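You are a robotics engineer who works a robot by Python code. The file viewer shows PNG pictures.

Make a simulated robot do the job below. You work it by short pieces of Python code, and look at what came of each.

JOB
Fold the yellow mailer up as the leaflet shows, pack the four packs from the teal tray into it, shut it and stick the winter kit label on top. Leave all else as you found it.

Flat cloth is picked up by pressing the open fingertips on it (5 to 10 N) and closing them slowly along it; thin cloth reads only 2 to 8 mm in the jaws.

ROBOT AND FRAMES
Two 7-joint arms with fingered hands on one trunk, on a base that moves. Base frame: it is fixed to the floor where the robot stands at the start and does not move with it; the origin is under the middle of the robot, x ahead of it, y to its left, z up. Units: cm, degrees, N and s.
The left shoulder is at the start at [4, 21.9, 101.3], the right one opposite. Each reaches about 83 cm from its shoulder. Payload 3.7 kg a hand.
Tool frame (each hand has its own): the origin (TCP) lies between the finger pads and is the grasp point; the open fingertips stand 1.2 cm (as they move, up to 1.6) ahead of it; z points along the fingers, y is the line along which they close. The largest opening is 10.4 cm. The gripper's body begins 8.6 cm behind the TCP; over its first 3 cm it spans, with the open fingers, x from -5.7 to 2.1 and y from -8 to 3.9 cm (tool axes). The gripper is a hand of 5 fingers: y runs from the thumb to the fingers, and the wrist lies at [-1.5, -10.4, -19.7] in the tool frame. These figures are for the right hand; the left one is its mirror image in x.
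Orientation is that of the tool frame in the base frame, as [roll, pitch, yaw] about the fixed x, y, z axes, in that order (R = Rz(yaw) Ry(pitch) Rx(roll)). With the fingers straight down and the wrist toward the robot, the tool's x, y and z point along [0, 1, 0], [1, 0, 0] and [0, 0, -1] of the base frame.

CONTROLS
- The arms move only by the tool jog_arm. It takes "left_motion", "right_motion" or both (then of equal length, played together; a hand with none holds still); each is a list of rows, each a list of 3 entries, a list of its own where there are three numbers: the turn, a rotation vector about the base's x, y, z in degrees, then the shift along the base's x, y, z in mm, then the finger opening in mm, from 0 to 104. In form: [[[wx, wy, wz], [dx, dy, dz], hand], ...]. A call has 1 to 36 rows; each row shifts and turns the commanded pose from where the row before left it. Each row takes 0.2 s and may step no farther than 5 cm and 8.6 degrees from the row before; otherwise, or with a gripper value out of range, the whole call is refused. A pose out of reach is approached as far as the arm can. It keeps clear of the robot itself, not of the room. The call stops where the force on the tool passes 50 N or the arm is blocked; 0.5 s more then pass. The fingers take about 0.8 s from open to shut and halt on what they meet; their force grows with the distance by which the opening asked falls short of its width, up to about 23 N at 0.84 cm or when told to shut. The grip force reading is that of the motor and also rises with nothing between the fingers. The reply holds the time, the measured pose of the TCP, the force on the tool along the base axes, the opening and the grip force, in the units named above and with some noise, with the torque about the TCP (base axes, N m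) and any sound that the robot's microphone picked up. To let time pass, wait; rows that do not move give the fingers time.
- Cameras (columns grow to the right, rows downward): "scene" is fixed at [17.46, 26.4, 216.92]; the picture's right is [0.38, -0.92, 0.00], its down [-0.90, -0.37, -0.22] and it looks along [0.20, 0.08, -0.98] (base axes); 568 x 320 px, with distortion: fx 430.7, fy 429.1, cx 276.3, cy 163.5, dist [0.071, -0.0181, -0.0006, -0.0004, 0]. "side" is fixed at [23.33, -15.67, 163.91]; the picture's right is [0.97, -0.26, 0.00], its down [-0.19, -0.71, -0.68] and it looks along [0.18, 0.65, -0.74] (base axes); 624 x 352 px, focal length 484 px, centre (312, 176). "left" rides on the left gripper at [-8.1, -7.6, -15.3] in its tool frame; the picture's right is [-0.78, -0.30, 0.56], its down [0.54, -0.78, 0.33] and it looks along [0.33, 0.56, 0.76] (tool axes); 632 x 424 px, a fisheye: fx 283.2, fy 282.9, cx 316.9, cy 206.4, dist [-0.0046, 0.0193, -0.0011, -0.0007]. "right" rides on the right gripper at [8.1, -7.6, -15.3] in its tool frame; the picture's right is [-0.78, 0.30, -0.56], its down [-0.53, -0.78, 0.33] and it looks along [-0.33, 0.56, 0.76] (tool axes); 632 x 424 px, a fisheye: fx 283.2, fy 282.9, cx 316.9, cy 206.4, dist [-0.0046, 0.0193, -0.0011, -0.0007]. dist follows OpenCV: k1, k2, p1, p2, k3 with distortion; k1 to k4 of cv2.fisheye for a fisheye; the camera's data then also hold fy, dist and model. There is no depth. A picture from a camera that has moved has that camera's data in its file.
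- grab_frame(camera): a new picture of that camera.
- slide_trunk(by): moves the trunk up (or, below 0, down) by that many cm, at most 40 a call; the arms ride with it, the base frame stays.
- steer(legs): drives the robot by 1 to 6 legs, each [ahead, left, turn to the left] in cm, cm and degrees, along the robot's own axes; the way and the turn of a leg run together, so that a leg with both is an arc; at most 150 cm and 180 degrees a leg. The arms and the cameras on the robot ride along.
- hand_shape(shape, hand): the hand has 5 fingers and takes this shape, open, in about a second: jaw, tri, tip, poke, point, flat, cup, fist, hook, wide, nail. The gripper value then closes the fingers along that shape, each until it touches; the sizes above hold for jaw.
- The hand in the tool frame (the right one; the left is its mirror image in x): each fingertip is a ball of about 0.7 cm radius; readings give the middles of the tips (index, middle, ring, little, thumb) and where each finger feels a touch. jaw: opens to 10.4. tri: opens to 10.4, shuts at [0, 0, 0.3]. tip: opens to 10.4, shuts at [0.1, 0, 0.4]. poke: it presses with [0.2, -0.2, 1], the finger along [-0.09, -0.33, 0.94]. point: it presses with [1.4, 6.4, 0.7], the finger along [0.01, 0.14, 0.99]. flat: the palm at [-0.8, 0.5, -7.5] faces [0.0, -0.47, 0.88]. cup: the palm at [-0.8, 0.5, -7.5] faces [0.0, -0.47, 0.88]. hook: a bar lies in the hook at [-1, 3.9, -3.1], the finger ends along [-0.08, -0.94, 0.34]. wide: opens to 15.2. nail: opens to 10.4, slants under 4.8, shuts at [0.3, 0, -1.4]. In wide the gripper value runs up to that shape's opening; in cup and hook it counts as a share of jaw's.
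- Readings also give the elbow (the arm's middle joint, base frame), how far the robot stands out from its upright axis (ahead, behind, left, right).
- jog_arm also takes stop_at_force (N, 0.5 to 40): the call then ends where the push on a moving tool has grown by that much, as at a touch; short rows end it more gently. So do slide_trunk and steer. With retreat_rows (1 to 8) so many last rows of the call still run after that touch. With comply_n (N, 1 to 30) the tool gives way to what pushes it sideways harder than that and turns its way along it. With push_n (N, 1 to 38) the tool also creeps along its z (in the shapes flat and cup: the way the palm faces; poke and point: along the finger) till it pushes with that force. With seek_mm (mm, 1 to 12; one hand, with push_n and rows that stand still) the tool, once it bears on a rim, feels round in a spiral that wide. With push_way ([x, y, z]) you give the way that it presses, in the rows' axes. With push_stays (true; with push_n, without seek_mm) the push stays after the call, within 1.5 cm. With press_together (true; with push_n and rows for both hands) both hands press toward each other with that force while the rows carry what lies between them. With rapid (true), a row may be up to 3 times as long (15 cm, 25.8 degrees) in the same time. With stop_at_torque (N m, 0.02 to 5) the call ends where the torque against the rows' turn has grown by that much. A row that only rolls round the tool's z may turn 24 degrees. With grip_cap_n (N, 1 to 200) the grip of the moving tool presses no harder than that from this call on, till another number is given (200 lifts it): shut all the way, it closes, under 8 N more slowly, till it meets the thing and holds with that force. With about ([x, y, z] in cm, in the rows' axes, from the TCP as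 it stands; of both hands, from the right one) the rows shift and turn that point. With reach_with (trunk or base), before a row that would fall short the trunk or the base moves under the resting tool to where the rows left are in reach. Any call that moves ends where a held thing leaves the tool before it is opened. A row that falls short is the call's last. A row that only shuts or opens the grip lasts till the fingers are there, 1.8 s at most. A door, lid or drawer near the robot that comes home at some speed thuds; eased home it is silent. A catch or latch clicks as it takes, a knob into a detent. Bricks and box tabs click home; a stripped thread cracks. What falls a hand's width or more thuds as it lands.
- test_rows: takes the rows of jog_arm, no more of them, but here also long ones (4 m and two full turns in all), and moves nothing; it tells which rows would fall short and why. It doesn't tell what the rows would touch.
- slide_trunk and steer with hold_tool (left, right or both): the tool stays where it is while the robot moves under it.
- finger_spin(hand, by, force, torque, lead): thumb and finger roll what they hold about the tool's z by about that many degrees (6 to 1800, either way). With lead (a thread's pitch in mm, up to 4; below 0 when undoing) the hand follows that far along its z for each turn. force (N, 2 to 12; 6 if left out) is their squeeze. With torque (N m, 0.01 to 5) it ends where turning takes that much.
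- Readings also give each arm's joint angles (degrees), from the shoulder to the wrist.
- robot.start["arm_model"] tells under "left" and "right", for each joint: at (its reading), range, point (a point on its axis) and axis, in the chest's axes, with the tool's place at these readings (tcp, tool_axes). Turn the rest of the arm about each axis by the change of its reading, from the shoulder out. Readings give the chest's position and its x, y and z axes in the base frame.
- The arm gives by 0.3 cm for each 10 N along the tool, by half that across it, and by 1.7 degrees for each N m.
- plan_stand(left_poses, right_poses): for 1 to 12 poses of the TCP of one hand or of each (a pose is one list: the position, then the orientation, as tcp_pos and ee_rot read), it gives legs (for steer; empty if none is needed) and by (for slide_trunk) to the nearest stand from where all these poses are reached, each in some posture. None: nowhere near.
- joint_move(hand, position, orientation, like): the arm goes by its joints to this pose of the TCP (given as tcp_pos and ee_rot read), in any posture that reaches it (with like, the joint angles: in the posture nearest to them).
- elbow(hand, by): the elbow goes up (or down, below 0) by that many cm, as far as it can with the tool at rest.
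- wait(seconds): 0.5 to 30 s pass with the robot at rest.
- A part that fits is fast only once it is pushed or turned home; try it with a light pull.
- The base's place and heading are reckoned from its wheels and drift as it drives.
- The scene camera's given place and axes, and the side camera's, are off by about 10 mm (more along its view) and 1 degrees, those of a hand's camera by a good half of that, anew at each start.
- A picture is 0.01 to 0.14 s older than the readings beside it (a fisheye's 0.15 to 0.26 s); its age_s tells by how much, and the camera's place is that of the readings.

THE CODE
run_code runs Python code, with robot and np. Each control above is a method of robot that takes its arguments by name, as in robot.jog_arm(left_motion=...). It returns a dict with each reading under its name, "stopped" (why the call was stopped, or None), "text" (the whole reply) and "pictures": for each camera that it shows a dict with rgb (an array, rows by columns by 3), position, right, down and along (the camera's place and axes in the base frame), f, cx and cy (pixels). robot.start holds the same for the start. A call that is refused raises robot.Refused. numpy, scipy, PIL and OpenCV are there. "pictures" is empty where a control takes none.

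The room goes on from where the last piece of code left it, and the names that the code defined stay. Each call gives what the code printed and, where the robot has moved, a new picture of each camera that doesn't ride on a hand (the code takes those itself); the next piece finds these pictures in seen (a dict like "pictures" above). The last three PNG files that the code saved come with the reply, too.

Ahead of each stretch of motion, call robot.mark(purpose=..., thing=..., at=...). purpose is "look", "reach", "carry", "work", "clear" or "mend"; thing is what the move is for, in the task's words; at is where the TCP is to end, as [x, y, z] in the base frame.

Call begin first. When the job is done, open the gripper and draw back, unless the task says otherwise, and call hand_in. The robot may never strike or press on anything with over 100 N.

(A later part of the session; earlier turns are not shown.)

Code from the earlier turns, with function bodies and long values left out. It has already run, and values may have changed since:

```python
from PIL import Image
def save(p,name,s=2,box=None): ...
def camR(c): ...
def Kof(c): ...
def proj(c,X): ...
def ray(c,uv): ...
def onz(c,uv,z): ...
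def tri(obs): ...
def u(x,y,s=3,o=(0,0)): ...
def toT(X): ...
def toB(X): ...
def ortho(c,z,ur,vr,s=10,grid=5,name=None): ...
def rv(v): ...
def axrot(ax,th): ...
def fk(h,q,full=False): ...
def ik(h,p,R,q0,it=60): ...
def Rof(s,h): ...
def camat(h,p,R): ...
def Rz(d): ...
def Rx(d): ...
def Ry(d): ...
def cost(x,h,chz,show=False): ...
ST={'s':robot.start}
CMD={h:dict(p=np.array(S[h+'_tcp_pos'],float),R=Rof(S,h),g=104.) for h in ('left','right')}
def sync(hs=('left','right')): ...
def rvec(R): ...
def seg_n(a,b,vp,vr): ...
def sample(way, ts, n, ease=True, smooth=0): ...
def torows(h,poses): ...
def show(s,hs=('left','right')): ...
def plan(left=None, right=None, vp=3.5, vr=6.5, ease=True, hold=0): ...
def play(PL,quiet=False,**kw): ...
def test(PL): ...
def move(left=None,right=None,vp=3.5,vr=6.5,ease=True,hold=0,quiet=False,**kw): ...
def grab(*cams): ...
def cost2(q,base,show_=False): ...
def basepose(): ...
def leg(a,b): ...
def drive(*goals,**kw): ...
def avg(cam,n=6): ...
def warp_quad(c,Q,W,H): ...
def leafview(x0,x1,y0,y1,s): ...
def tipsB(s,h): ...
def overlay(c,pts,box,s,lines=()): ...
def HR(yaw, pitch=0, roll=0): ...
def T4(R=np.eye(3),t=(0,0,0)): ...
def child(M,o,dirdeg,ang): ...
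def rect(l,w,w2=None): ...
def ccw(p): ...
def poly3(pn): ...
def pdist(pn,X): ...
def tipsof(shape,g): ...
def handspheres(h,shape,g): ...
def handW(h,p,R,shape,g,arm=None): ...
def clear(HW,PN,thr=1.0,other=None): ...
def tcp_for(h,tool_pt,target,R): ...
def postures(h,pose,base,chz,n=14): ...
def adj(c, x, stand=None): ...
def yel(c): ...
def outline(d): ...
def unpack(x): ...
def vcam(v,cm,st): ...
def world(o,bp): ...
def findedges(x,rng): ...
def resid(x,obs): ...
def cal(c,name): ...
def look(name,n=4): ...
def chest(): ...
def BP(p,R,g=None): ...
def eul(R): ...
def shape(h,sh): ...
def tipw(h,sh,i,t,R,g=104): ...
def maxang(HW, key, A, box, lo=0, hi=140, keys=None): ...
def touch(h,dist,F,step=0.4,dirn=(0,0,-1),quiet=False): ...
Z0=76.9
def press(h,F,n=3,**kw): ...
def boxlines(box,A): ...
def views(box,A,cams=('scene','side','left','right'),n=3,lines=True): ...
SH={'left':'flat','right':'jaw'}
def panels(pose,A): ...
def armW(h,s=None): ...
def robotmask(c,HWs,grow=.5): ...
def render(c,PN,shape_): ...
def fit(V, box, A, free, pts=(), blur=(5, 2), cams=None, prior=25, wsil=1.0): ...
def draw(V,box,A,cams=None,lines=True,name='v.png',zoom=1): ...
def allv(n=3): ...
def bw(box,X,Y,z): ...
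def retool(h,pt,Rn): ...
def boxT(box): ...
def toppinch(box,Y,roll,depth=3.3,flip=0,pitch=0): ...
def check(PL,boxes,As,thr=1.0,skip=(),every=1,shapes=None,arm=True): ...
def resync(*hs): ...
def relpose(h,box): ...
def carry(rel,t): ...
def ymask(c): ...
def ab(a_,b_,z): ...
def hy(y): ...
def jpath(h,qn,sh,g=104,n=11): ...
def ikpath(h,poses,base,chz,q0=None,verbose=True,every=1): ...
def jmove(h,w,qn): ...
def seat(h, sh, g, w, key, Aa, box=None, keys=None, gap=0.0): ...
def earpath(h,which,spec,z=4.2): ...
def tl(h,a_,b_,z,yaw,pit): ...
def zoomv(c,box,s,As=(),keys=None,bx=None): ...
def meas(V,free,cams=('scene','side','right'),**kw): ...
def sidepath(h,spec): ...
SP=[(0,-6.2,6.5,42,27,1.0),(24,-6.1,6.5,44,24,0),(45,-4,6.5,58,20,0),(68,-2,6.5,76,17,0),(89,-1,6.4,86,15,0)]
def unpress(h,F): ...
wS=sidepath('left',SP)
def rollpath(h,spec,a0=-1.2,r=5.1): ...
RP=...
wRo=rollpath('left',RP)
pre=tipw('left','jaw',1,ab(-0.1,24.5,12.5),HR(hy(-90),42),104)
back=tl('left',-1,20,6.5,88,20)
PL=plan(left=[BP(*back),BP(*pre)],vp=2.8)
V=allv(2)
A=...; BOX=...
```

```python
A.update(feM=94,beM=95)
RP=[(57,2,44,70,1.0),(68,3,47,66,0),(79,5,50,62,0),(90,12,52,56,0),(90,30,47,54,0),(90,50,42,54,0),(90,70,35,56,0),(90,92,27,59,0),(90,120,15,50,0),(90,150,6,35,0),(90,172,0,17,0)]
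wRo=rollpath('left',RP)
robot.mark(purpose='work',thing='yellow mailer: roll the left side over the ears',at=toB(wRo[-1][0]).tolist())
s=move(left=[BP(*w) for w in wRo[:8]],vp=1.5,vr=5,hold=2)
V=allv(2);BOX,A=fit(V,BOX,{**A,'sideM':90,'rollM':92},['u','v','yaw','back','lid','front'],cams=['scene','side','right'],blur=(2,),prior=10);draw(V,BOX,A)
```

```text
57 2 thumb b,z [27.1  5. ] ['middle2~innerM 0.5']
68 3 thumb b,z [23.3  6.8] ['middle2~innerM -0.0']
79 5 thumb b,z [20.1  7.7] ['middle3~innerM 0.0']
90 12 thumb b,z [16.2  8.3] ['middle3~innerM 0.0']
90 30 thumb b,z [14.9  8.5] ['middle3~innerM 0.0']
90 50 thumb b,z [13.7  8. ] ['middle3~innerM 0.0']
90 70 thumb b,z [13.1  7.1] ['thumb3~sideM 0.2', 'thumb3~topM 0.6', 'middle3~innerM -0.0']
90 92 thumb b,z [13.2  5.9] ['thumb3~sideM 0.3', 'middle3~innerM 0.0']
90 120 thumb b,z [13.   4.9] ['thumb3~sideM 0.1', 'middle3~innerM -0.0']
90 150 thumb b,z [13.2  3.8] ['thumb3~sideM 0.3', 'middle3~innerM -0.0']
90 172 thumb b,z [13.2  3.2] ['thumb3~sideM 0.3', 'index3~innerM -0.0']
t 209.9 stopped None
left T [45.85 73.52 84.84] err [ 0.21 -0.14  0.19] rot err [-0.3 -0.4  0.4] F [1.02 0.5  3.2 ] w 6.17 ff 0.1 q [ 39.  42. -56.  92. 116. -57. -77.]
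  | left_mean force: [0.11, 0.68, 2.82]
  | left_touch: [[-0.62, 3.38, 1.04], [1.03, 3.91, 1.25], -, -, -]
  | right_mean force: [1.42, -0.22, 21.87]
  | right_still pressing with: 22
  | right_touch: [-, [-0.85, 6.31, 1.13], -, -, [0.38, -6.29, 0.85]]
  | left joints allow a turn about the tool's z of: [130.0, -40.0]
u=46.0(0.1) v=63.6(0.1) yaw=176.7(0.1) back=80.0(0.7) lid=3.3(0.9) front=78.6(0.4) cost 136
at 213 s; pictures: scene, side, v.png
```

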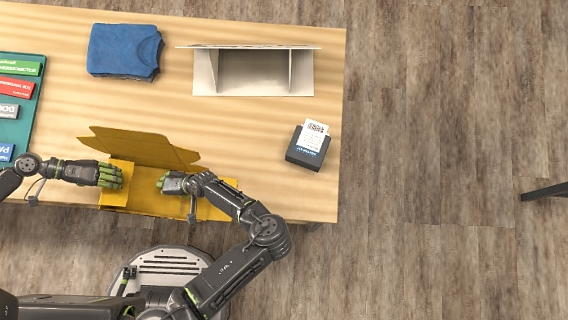

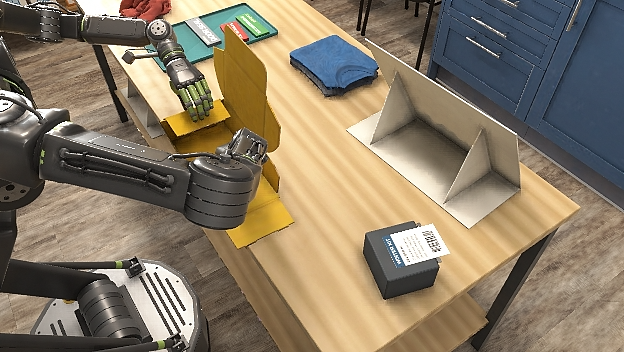

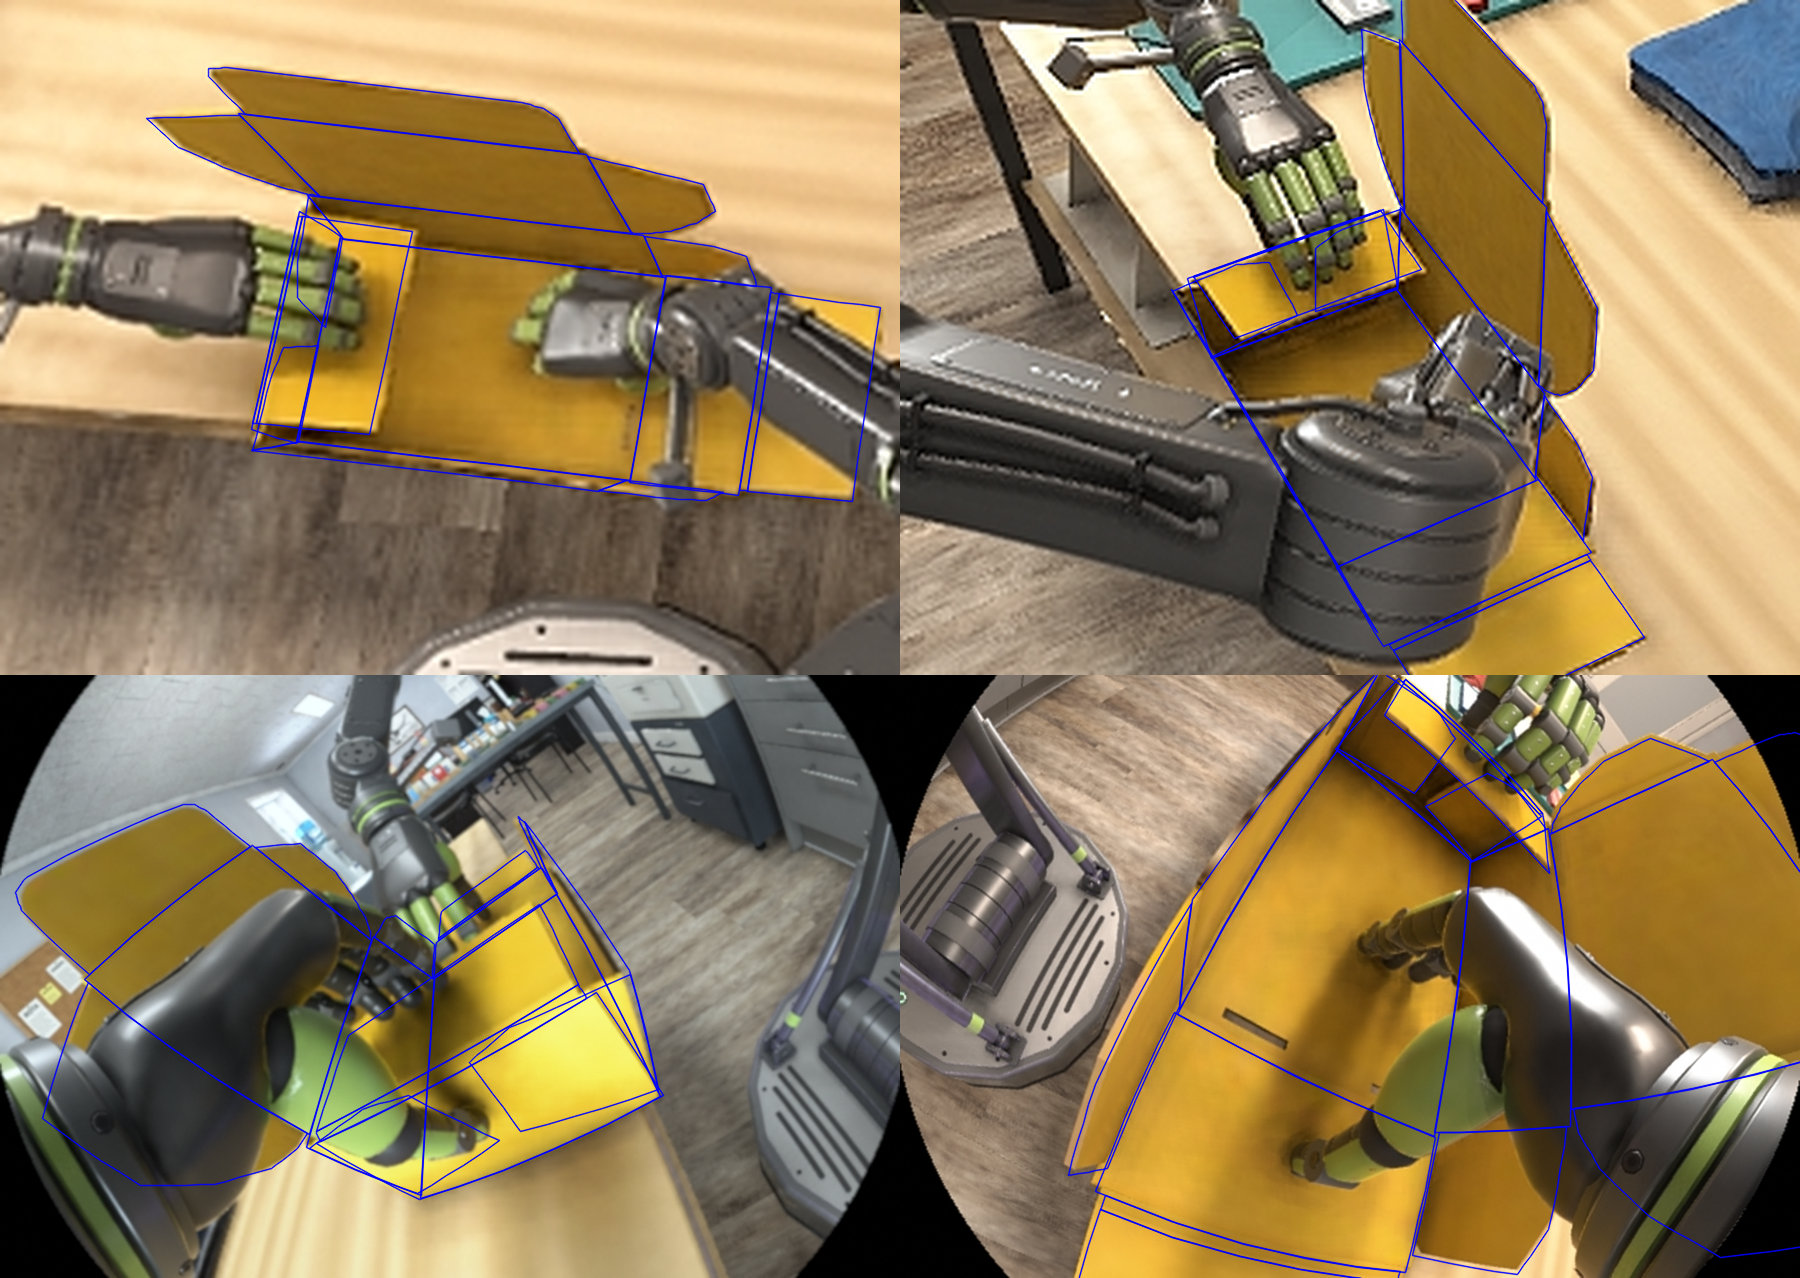

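```python
wRo=rollpath('left',RP)
s=move(left=[BP(*w) for w in wRo[8:]],vp=1.1,vr=5,hold=2);print(s['left_fingertips'])
V1=allv(1);draw(V1,BOX,{**A,'rollM':170},name='a.png')
pin=(ab(-1.2,11.7,3.5),HR(hy(-90),0),3)
s=move(left=[BP(*pin)],hold=3);print(s['left_fingertips'])
V=allv(2);draw(V,BOX,{**A,'rollM':180},lines=False)
```

```text
57 2 thumb b,z [27.1  5. ] ['middle2~innerM 0.5']
68 3 thumb b,z [23.3  6.8] ['middle2~innerM -0.0']
79 5 thumb b,z [20.1  7.7] ['middle3~innerM -0.0']
90 12 thumb b,z [16.2  8.3] ['middle3~innerM 0.0']
90 30 thumb b,z [14.9  8.5] ['middle3~innerM 0.0']
90 50 thumb b,z [13.7  8. ] ['middle3~innerM -0.0']
90 70 thumb b,z [13.1  7.1] ['thumb3~sideM 0.2', 'thumb3~topM 0.6', 'middle3~innerM -0.0']
90 92 thumb b,z [13.2  5.9] ['thumb3~sideM 0.3', 'middle3~innerM 0.0']
90 120 thumb b,z [13.   4.9] ['thumb3~sideM 0.1', 'middle3~innerM 0.0']
90 150 thumb b,z [13.2  3.8] ['thumb3~sideM 0.3', 'middle3~innerM -0.0']
90 172 thumb b,z [13.2  3.2] ['thumb3~sideM 0.3', 'index3~innerM -0.0']
t 217.1 stopped stopped in row 8 (left hand): the held thing left the tool; the commanded pose is now the measured one
left T [45.54 74.52 80.9 ] err [ 0.05 -0.72  0.49] rot err [-2.9 -1.  -0. ] F [-0.42 -1.55  0.3 ] w 3.57 ff 5.9 q [ 49.  40. -69.  96.  89. -58. -52.]
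  | left_touch: [[-0.67, 2.0, 0.62], [1.09, 1.95, 0.73], -, -, [-0.15, -1.51, 0.28]]
  | right_still pressing with: 22
  | right_touch: [-, [-0.79, 6.17, 1.13], -, -, [0.49, -6.32, 0.79]]
  | left joints allow a turn about the tool's z of: [150.0, -150.0]
  | stopped in row 8 (left hand): the held thing left the tool; the commanded pose is now the measured one
[[-0.57, 2.47, 0.39], [1.18, 2.56, 0.36], [2.73, 2.54, 0.0], [4.39, 2.28, -1.23], [-0.17, -2.22, 0.17]]
t 221.1 stopped None
left T [45.48 75.26 80.67] err [-0.02 -0.13  0.27] rot err [-0.  -0.2 -0. ] F [ 1.31 -2.67  4.  ] w 1.7 ff 23.1 q [ 50.  40. -70.  97.  87. -60. -50.]
  | left_mean force: [1.64, -1.11, 3.75]
  | left_touch: [[-0.5, 1.1, 0.36], [1.14, 1.1, 0.47], [2.66, 1.04, 0.03], [4.29, 0.88, -1.14], [0.01, -0.67, 0.12]]
  | right_mean force: [0.87, 0.78, 21.65]
  | right_still pressing with: 22
  | right_touch: [-, [-0.83, 6.23, 1.12], -, -, [0.52, -6.19, 0.8]]
  | left joints allow a turn about the tool's z of: [150.0, -150.0]
[[-0.52, 1.48, 0.4], [1.08, 1.56, 0.33], [2.65, 1.62, -0.09], [4.31, 1.3, -1.21], [0.02, -1.03, 0.05]]
at 224 s; pictures: scene, side, a.png, v.png
```

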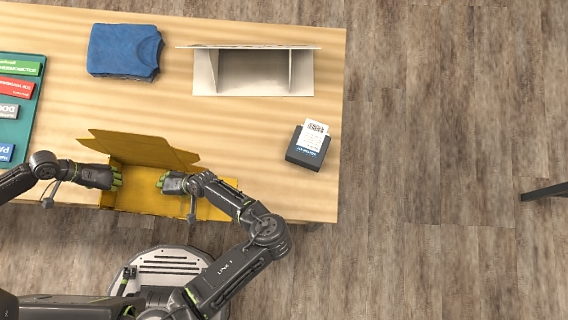

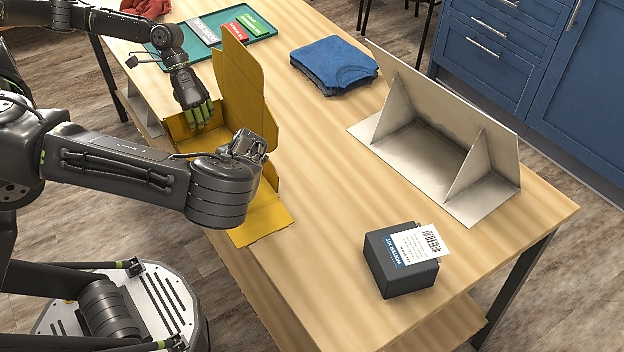

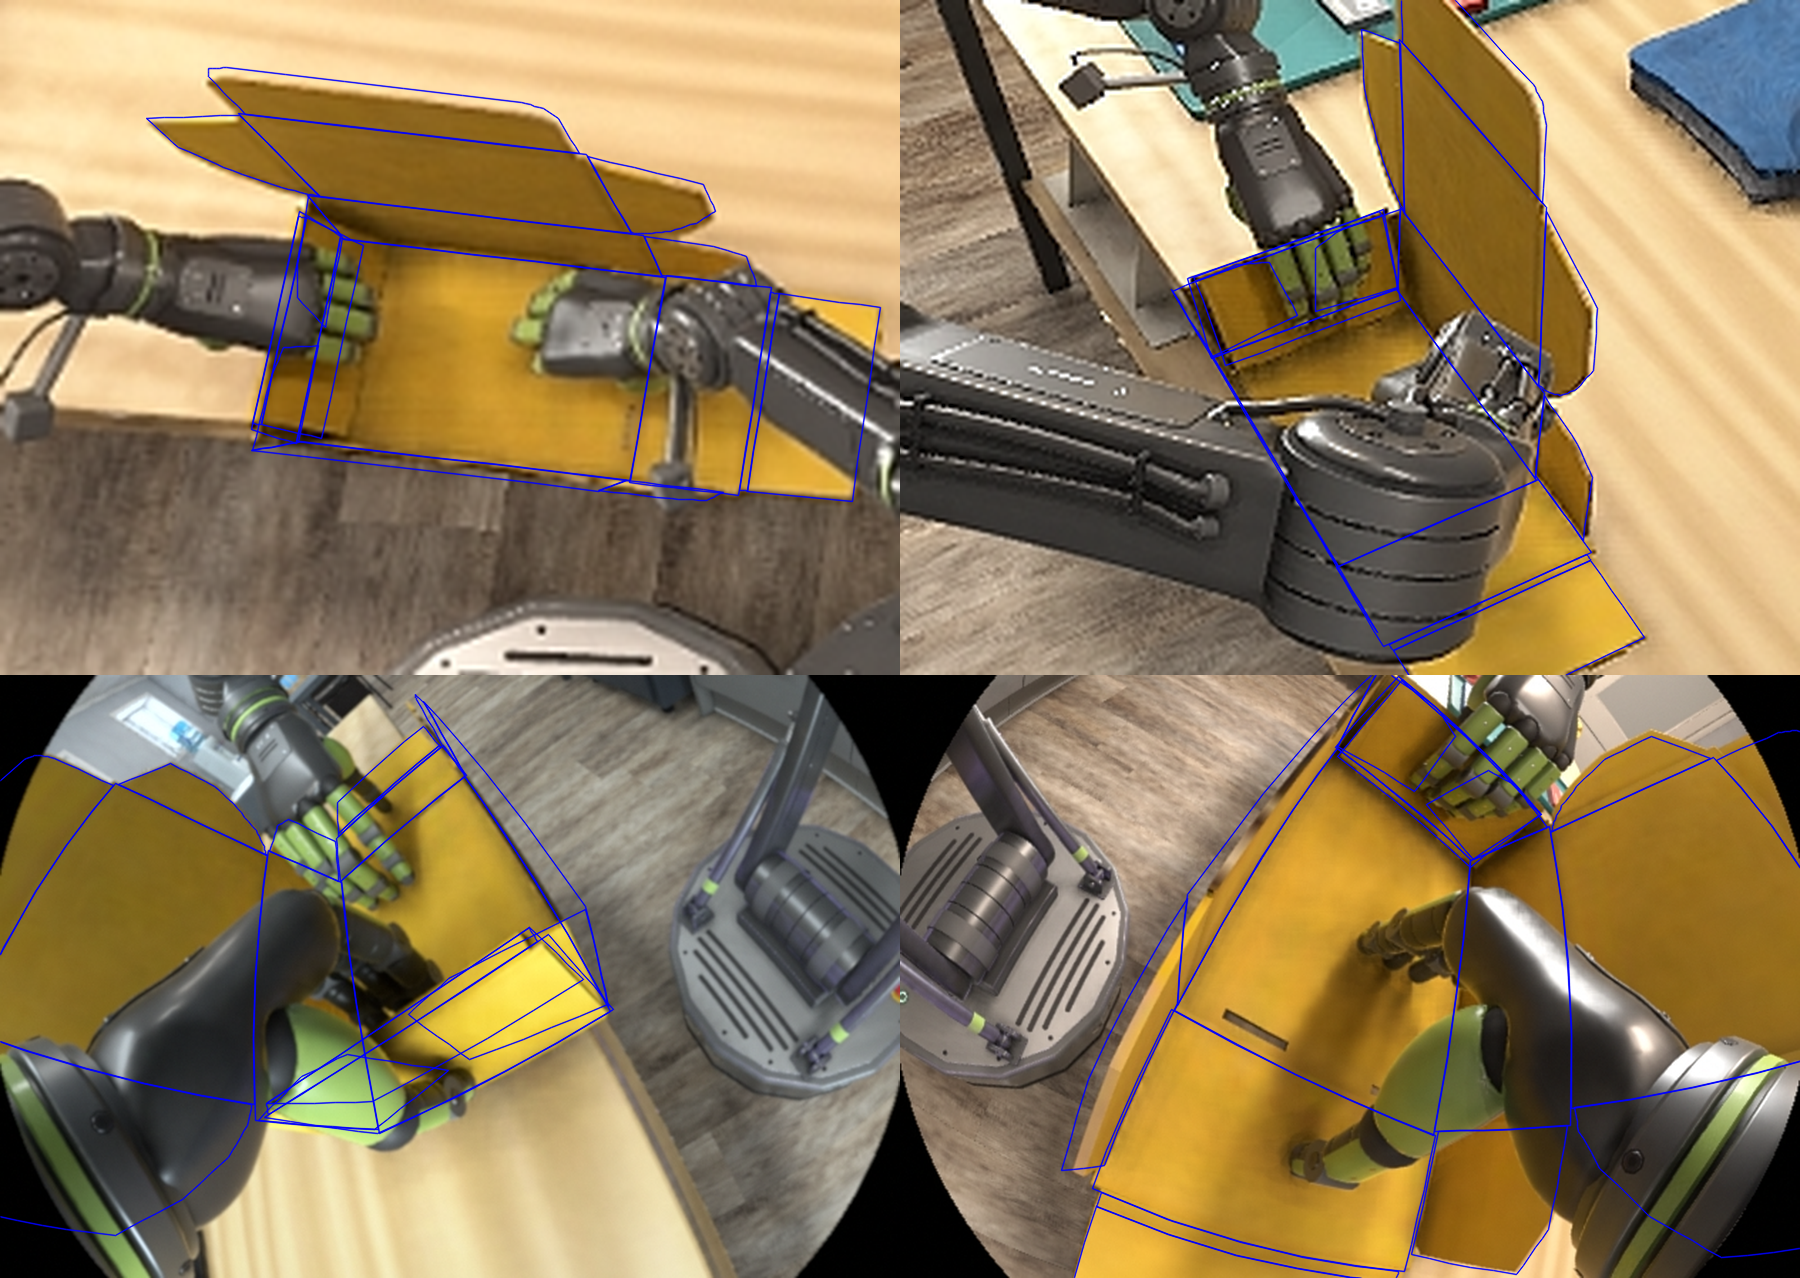

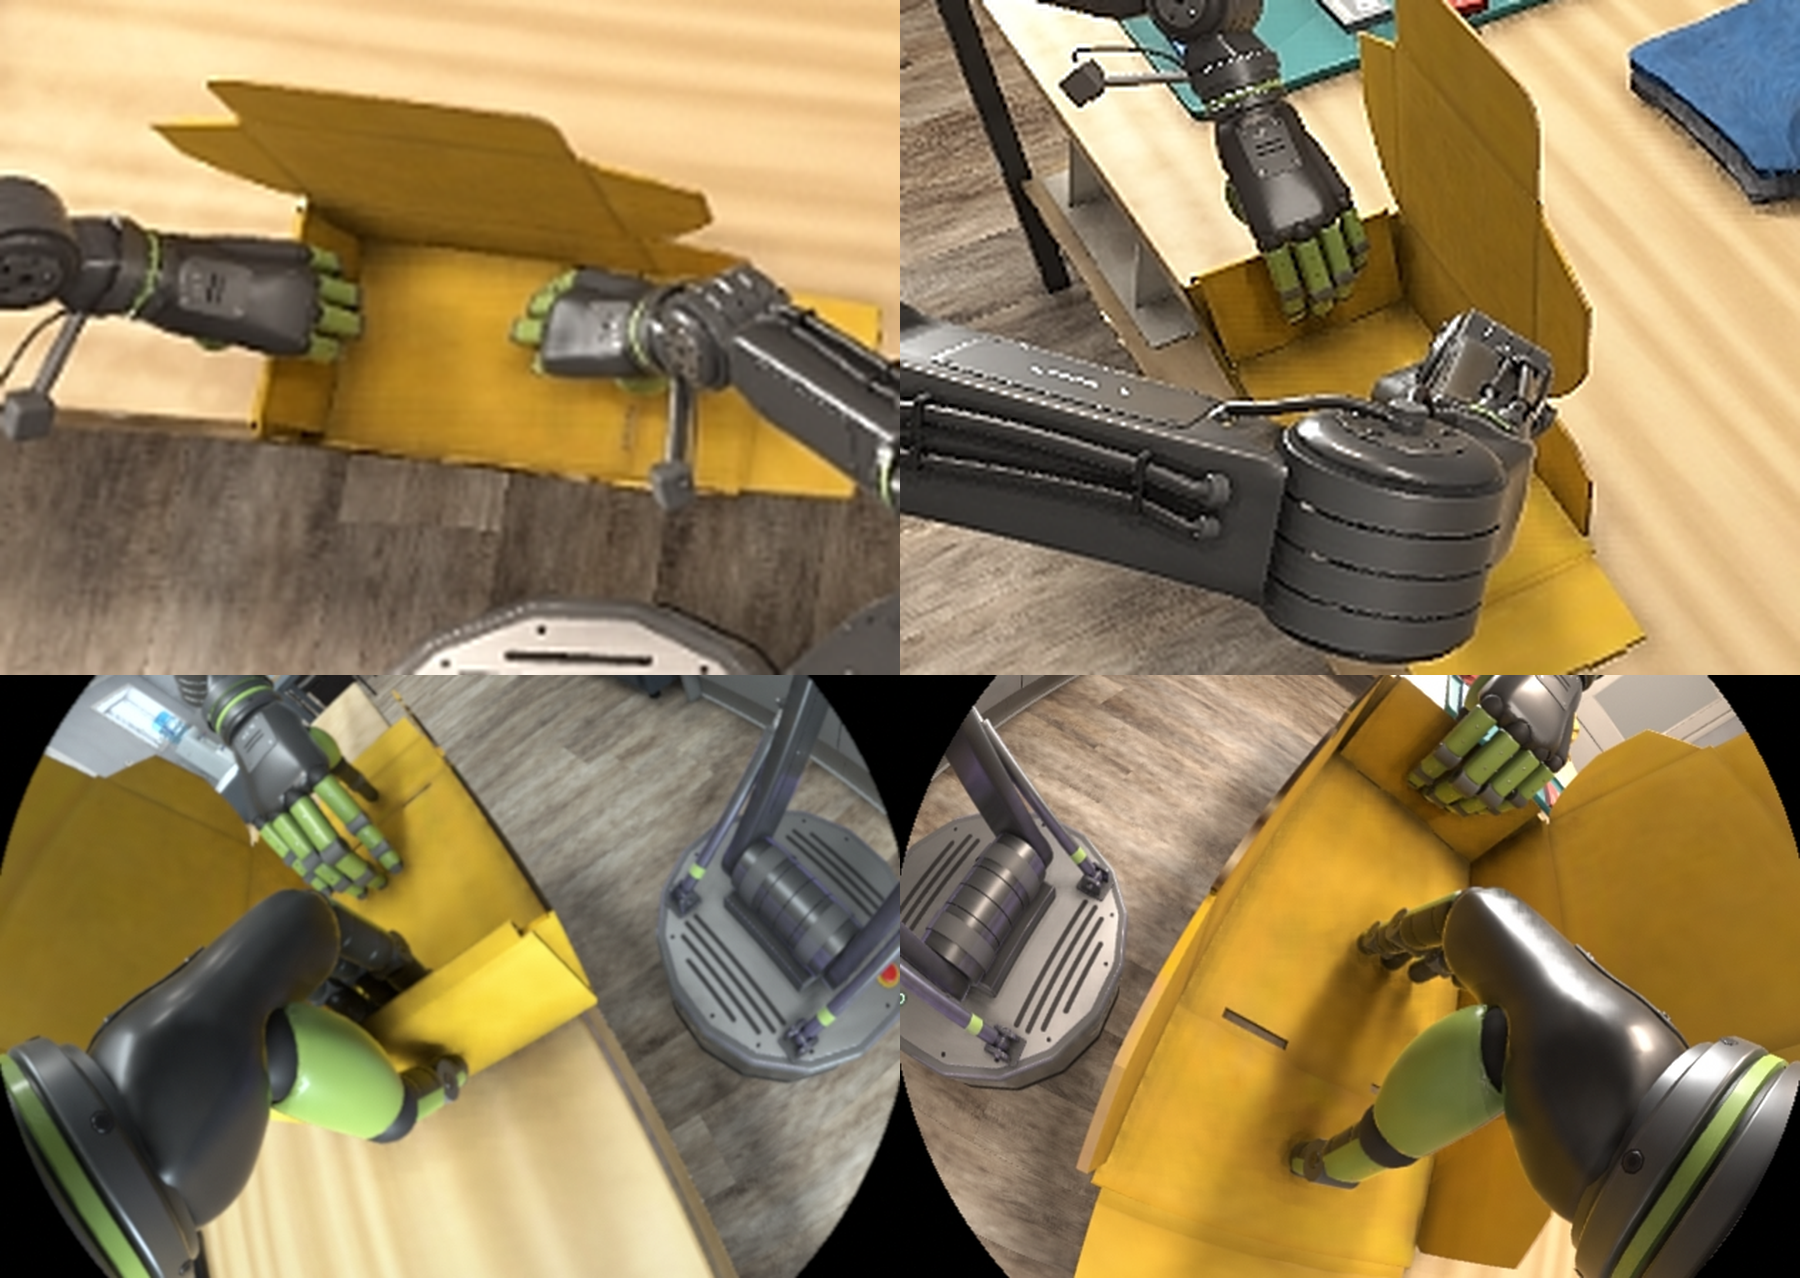

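```python
print(ST['s']['text'])
V=allv(6)
BOX,A=fit(V,BOX,{**A,'rollM':168,'front':85,'back':84},['u','v','yaw','back','lid','front'],cams=['scene','side','right','left'],blur=(2,),prior=10)
a1=zoomv(V['right'],(280,0,480,150),4.5);a2=zoomv(V['left'],(240,140,440,340),4.5)
a3=zoomv(V['scene'],(85,145,145,220),12);a4=zoomv(V['side'],(150,90,250,170),9)
def tile(ims,name):
    H_=max(m.shape[0] for m in ims);Image.fromarray(np.hstack([np.pad(m,((0,H_-m.shape[0]),(0,4),(0,0))) for m in ims])).save(name)
tile([a1,a2],'a.png');tile([a3,a4],'b.png')
```

```text
time: 221.1
left_tcp_pos: [18.65, 85.93, 80.67]
left_ee_rot: [179.9, -0.2, 15.6]
left_ft_force: [2.1, -2.1, 4.0]
left_mean force: [1.64, -1.11, 3.75]
left_moment: [-0.05, -0.01, -0.11]
left_gripper_width: 1.7
left_finger_force: 23.1
left_shape: jaw
left_fingertips: [[-0.52, 1.48, 0.4], [1.08, 1.56, 0.33], [2.65, 1.62, -0.09], [4.31, 1.3, -1.21], [0.02, -1.03, 0.05]]
left_touch: [[-0.5, 1.1, 0.36], [1.14, 1.1, 0.47], [2.66, 1.04, 0.03], [4.29, 0.88, -1.14], [0.01, -0.67, 0.12]]
left_joint angles: [50.0, 39.6, -69.8, 96.7, 87.0, -59.9, -50.0]
left_elbow: [-8.4, 110.58, 103.28]
right_tcp_pos: [25.59, 65.22, 78.28]
right_ee_rot: [178.7, 0.7, -166.6]
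right_ft_force: [1.7, 0.9, 21.9]
right_mean force: [0.87, 0.78, 21.65]
right_still pressing with: 22
right_moment: [0.37, 0.04, 0.19]
right_gripper_width: 9.17
right_finger_force: 0.0
right_shape: jaw
right_fingertips: [[0.62, 5.73, 0.27], [-1.13, 5.88, 0.36], [-2.82, 5.88, -0.1], [-4.31, 5.7, -1.9], [0.16, -5.56, 0.13]]
right_touch: [-, [-0.83, 6.23, 1.12], -, -, [0.52, -6.19, 0.8]]
right_joint angles: [77.0, 48.9, -113.8, 100.2, 107.8, -27.7, -52.3]
right_elbow: [22.21, 30.89, 113.56]
left joints allow a turn about the tool's z of: [150.0, -150.0]
trunk travel left (down, up): [-42.8, 4.3]
robot x, y, heading: [-17.02, 64.38, 19.6]
stands out: [48.6, 32.4, 48.1, 52.2]
chest position: [-17.08, 64.42, 119.1]
chest axes: [[0.9409, 0.3387, -0.0003], [-0.3387, 0.9409, 0.0001], [0.0003, 0.0, 1.0]]
u=46.3(0.0) v=63.7(0.0) yaw=176.4(0.1) back=84.0(0.6) lid=0.2(0.8) front=81.9(0.4) cost 133
at 235 s; pictures: a.png, b.png
```

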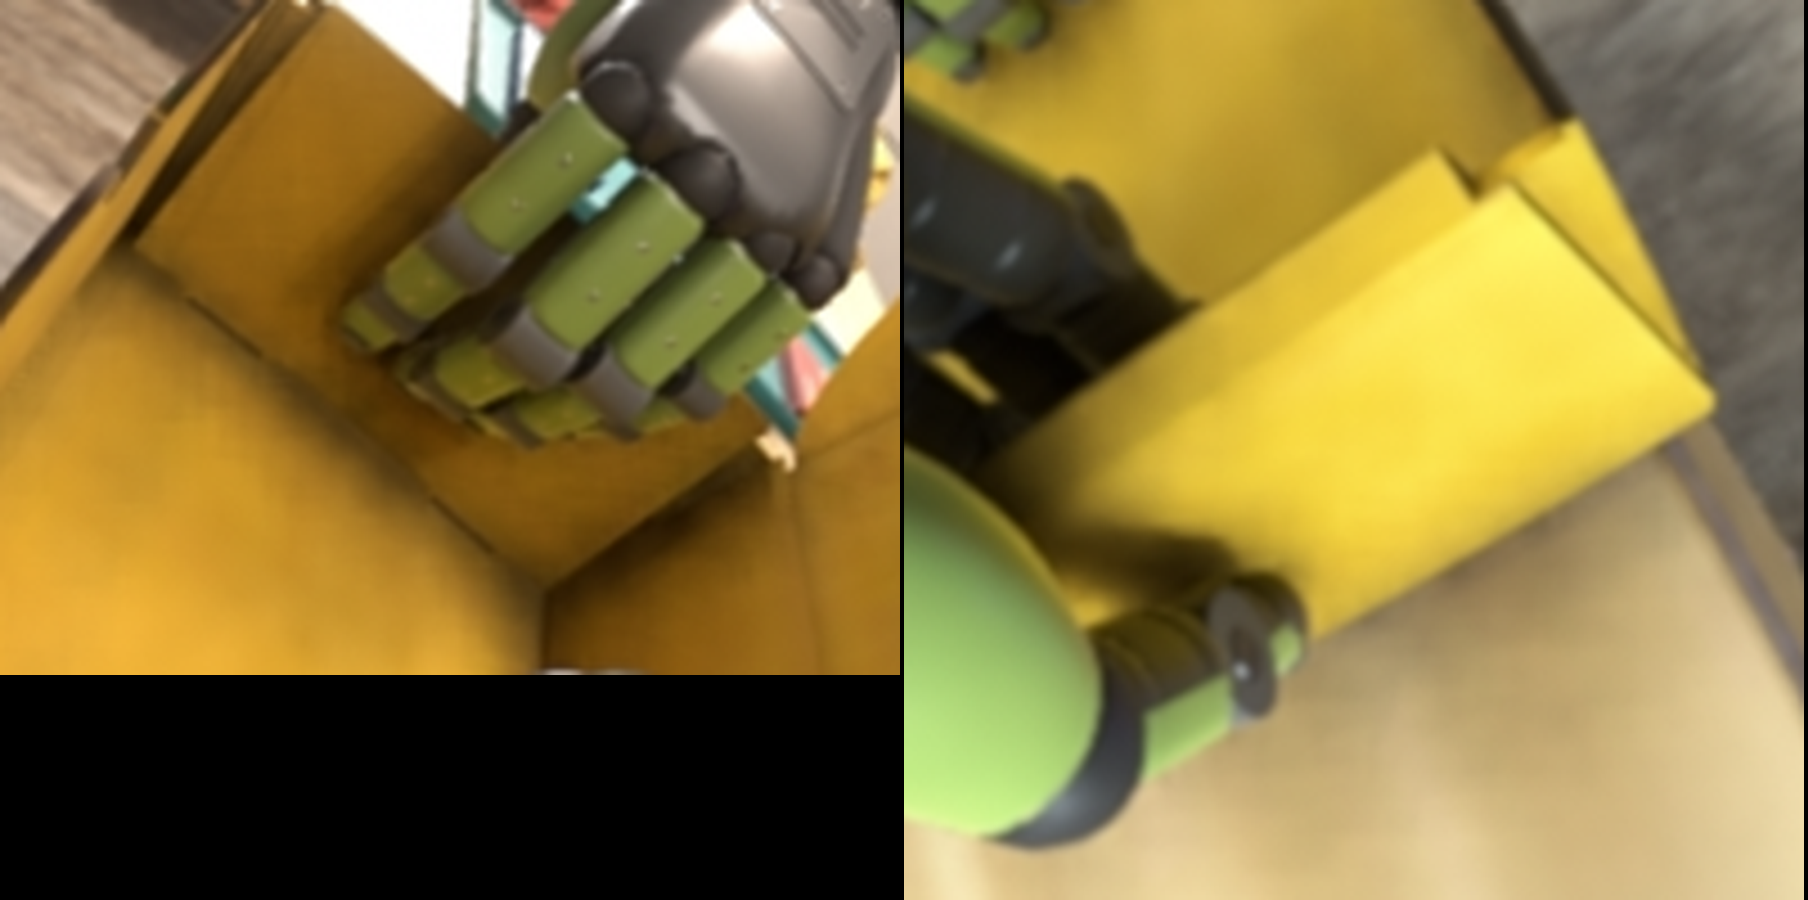

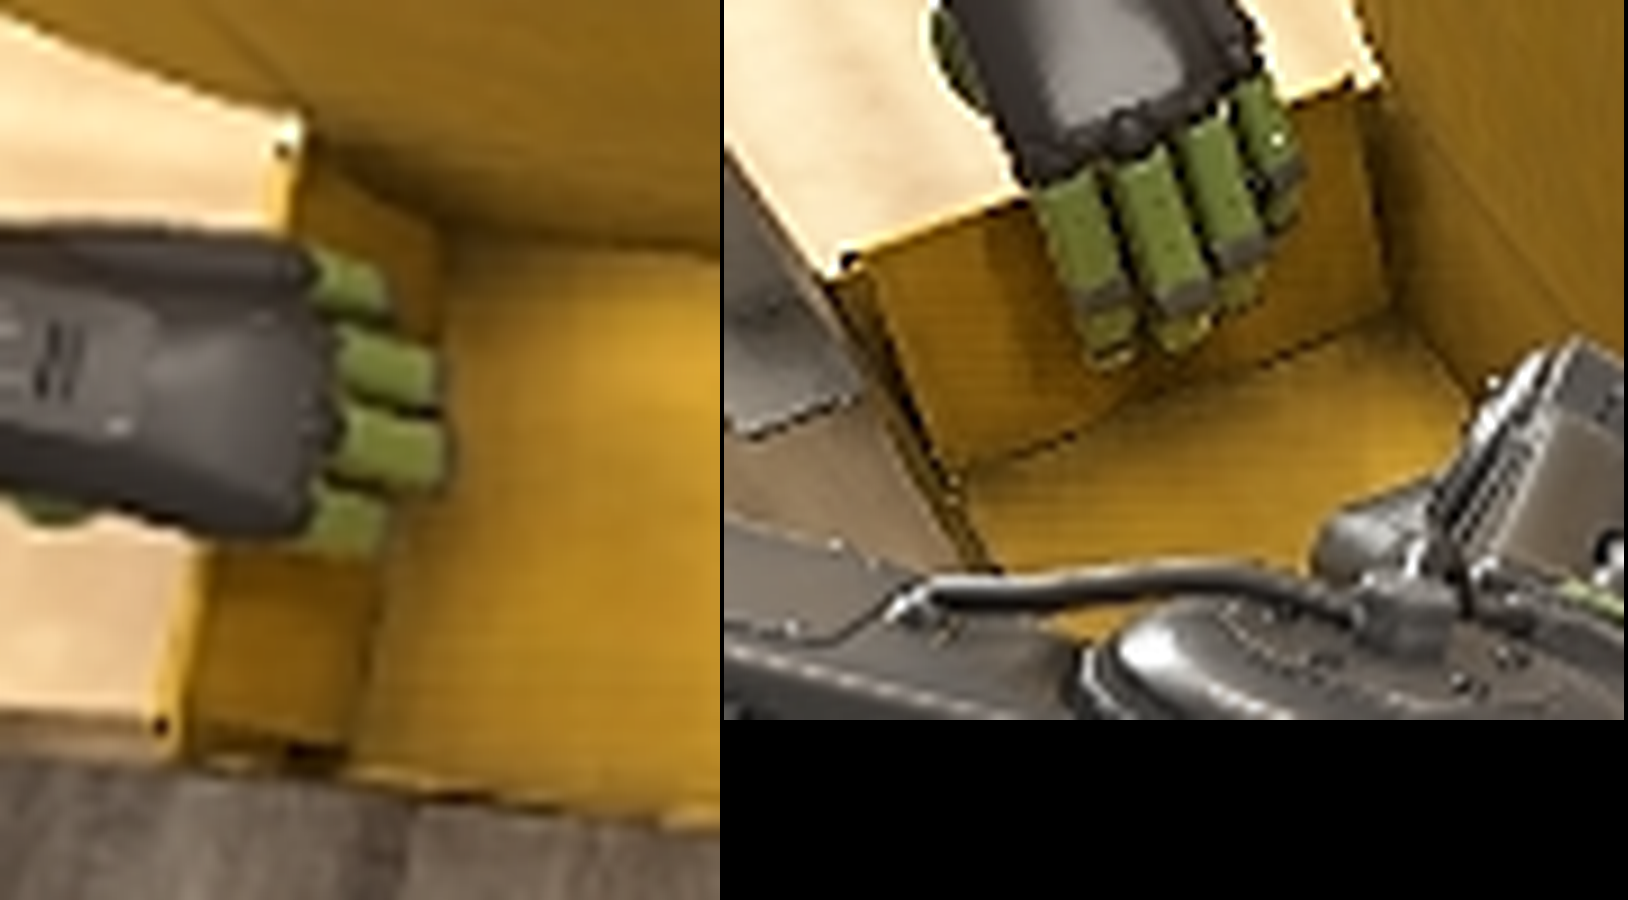

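```python
def toab(X): q=Rz(-BOX[2]+180)@(toT(X)-[BOX[0],BOX[1],Z0]);return q
obs={'foot front':[(V['right'],u(135,246,4.5,(280,0))),(V['side'],u(945-724,472,9,(150,90))),(V['scene'],u(350,748,12,(85,145)))],
'foot back':[(V['right'],u(545,588,4.5,(280,0))),(V['side'],u(1392-724,315,9,(150,90))),(V['scene'],u(443,232,12,(85,145)))],
'inner top front':[(V['right'],u(335,8,4.5,(280,0))),(V['left'],u(1440-904,148,4.5,(240,140))),(V['side'],u(868-724,278,9,(150,90)))],
'outer top front':[(V['left'],u(1510-904,185,4.5,(240,140))),(V['side'],u(850-724,258,9,(150,90))),(V['scene'],u(163,722,12,(85,145)))],
'front wall top':[(V['left'],u(1575-904,120,4.5,(240,140))),(V['side'],u(828-724,282,9,(150,90))),(V['scene'],u(168,760,12,(85,145)))]}
for k,v in obs.items(): X,e=tri(v);print(k,toab(X),np.round(e,1))
for z in (0.2,0.5): print('foot on z',z,[toab(onz(V['right'],u(x,y,4.5,(280,0)),Z0+z)[0]) for x,y in((135,246),(185,295),(265,358),(430,498),(495,555))])
print('outer bottom corner',toab(onz(V['left'],u(1716-904,403,4.5,(240,140)),Z0)[0]))
s=ST['s'];print([toab(toB(toT(s['left_tcp_pos']))+Rof(s,'left')@np.array(t)) for t in ([-0.5,1.1,0.36],[4.29,.88,-1.14],[0,-.67,.12])])
```

```text
foot front [-7.27  9.6   1.35] [2.1 0.6 0.4]
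foot back [ 7.07 10.52  0.55] [3.6 1.3 0.8]
inner top front [-7.55 11.07  8.15] [4.  4.2 1.5]
outer top front [-7.69 11.9   7.86] [3.5 0.2 0.3]
front wall top [-8.57 11.58  7.66] [3.4 0.5 0.3]
foot on z 0.2 [array([-7.4 , 11.75,  0.2 ]), array([-5.65, 11.3 ,  0.2 ]), array([-3.03, 11.3 ,  0.2 ]), array([ 2.81, 11.24,  0.2 ]), array([ 5.33, 11.28,  0.2 ])]
foot on z 0.5 [array([-7.43, 11.21,  0.5 ]), array([-5.7 , 10.77,  0.5 ]), array([-3.13, 10.77,  0.5 ]), array([ 2.6 , 10.71,  0.5 ]), array([ 5.07, 10.75,  0.5 ])]
outer bottom corner [-7.81 11.98  0.  ]
[array([-1.99, 10.36,  3.41]), array([ 2.79, 10.61,  4.93]), array([-1.5 , 12.13,  3.65])]
at 235 s; pictures: none, as the robot has not moved
```

```python
w=retool('left',[0,-.67,.12],HR(hy(-90),11));w=(w[0]+[0,0,.15],w[1],0)
s=move(left=[BP(*w)],vr=3,hold=3);print(s['left_fingertips'],s['left_moment'])
V=allv(2);a1=zoomv(V['right'],(280,0,480,150),4.5);a2=zoomv(V['left'],(240,140,440,340),4.5);tile([a1,a2],'a.png')
```

```text
t 238.4 stopped None
left T [45.67 75.24 80.88] err [ 0.18 -0.18  0.2 ] rot err [ 0.6  0.2 -0.6] F [ 0.77 -2.69  0.7 ] w 1.46 ff 22.3 q [ 45.  41. -64.  93.  99. -57. -64.]
  | left_mean force: [1.06, -2.34, 1.16]
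  | left_touch: [[-0.69, 0.92, 0.39], [1.21, 0.89, 0.4], [2.8, 0.91, -0.03], [4.29, 0.88, -1.17], [0.04, -0.72, 0.25]]
  | right_mean force: [1.65, 0.74, 22.36]
  | right_still pressing with: 22
  | right_touch: [-, [-0.81, 6.23, 1.21], -, -, [0.44, -6.3, 0.72]]
  | left joints allow a turn about the tool's z of: [140.0, -150.0]
[[-0.68, 1.32, 0.37], [1.19, 1.35, 0.36], [2.79, 1.44, 0.04], [4.31, 1.3, -1.21], [-0.03, -1.19, 0.16]] [0.21, 0.12, -0.27]
at 242 s; pictures: scene, side, a.png
```

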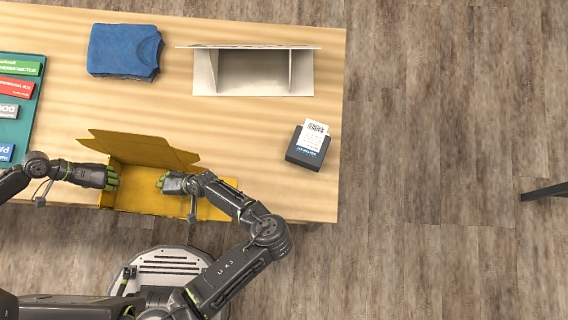

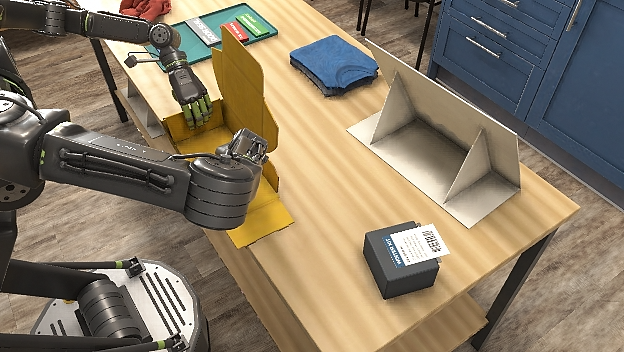

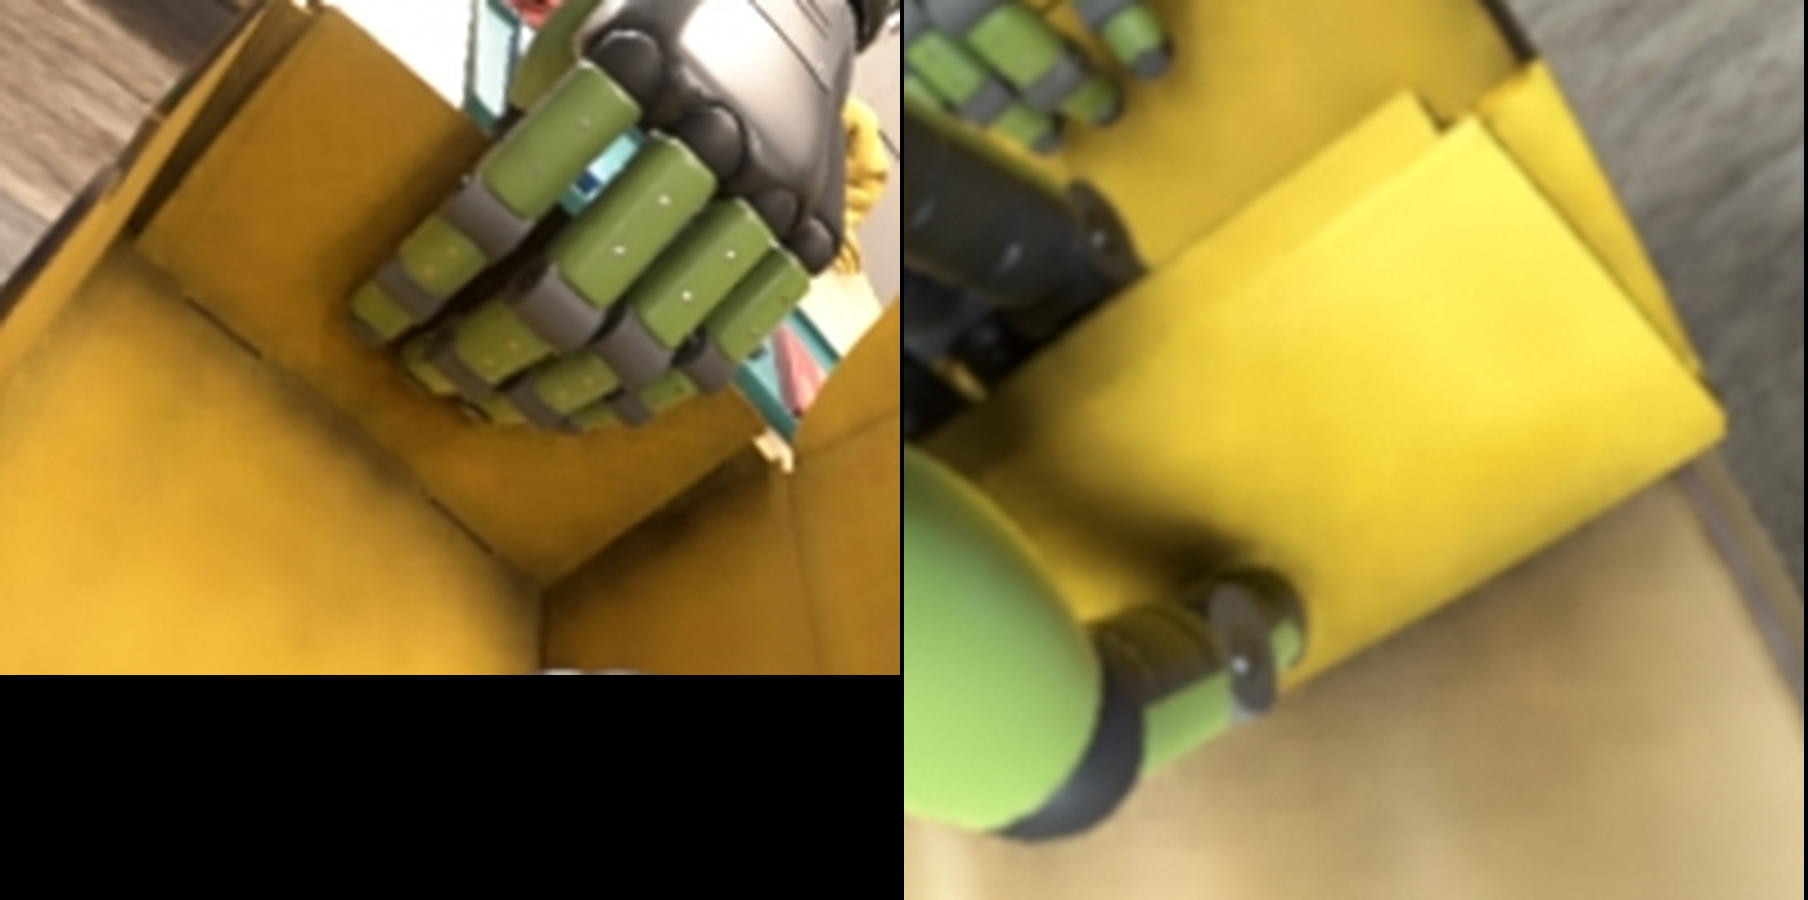

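```python
s=move(left=[BP(ab(-1.2,11.3,3.4),HR(hy(-90),0),26)],vr=4,hold=1);print(s['left_fingertips'])
V1=allv(1)
s=move(left=[BP(ab(-1.2,11.1,1.75),HR(hy(-90),0),26)],vp=0.9,hold=0)
s=move(left=[(None,None,0)],hold=3);print(s['left_fingertips'],s['left_moment'])
V=allv(2);tile([zoomv(V1['right'],(280,0,480,150),4.5),zoomv(V['right'],(280,0,480,150),4.5)],'a.png')
```

```text
t 245.7 stopped None
left T [45.76 75.2  80.31] err [-0.01  0.13  0.01] rot err [0.3 0.1 0.3] F [ 0.81 -1.65  0.5 ] w 2.5 ff 0.1 q [ 50.  39. -70.  96.  86. -60. -50.]
  | left_touch: [[-0.62, 1.55, 0.57], [1.11, 1.51, 0.49], -, -, -]
  | right_still pressing with: 22
  | right_touch: [-, [-0.81, 6.18, 1.15], -, -, [0.56, -6.37, 0.8]]
  | left joints allow a turn about the tool's z of: [150.0, -150.0]
[[-0.64, 2.05, 0.46], [1.1, 2.15, 0.44], [2.69, 2.04, 0.01], [4.35, 2.22, -1.23], [-0.05, -2.09, 0.27]]
t 248.2 stopped None
left T [45.74 75.15 78.8 ] err [-0.02  0.27  0.15] rot err [0.3 0.1 0.3] F [-1.12 -1.1   1.3 ] w 2.36 ff 0.1 q [ 49.  38. -70.  94.  86. -59. -52.]
  | left_touch: [-, [1.13, 1.41, 0.52], -, -, -]
  | right_still pressing with: 22
  | right_touch: [-, [-0.78, 6.17, 1.25], -, -, [0.55, -6.27, 0.88]]
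  | left joints allow a turn about the tool's z of: [150.0, -140.0]
t 250.3 stopped None
left T [45.9  75.42 78.54] err [ 0.15  0.54 -0.11] rot err [0.6 0.2 0.3] F [ 0.28  6.67 -0.6 ] w 0.99 ff 23.6 q [ 49.  38. -70.  94.  86. -59. -52.]
  | left_mean force: [-0.85, 3.34, 0.36]
  | left_touch: [[-0.55, 0.53, 0.3], [1.15, 0.62, 0.24], [2.7, 0.58, 0.02], -, [-0.08, -0.41, 0.23]]
  | right_mean force: [0.61, -1.28, 22.23]
  | right_still pressing with: 22
  | right_touch: [-, [-0.81, 6.06, 1.28], -, -, [0.48, -6.31, 0.82]]
  | left joints allow a turn about the tool's z of: [150.0, -140.0]
[[-0.6, 0.96, 0.28], [1.17, 1.16, 0.23], [2.66, 1.08, -0.02], [4.26, 1.18, -1.19], [0.0, -0.92, 0.25]] [-0.05, 0.0, 0.01]
at 253 s; pictures: scene, side, a.png
```

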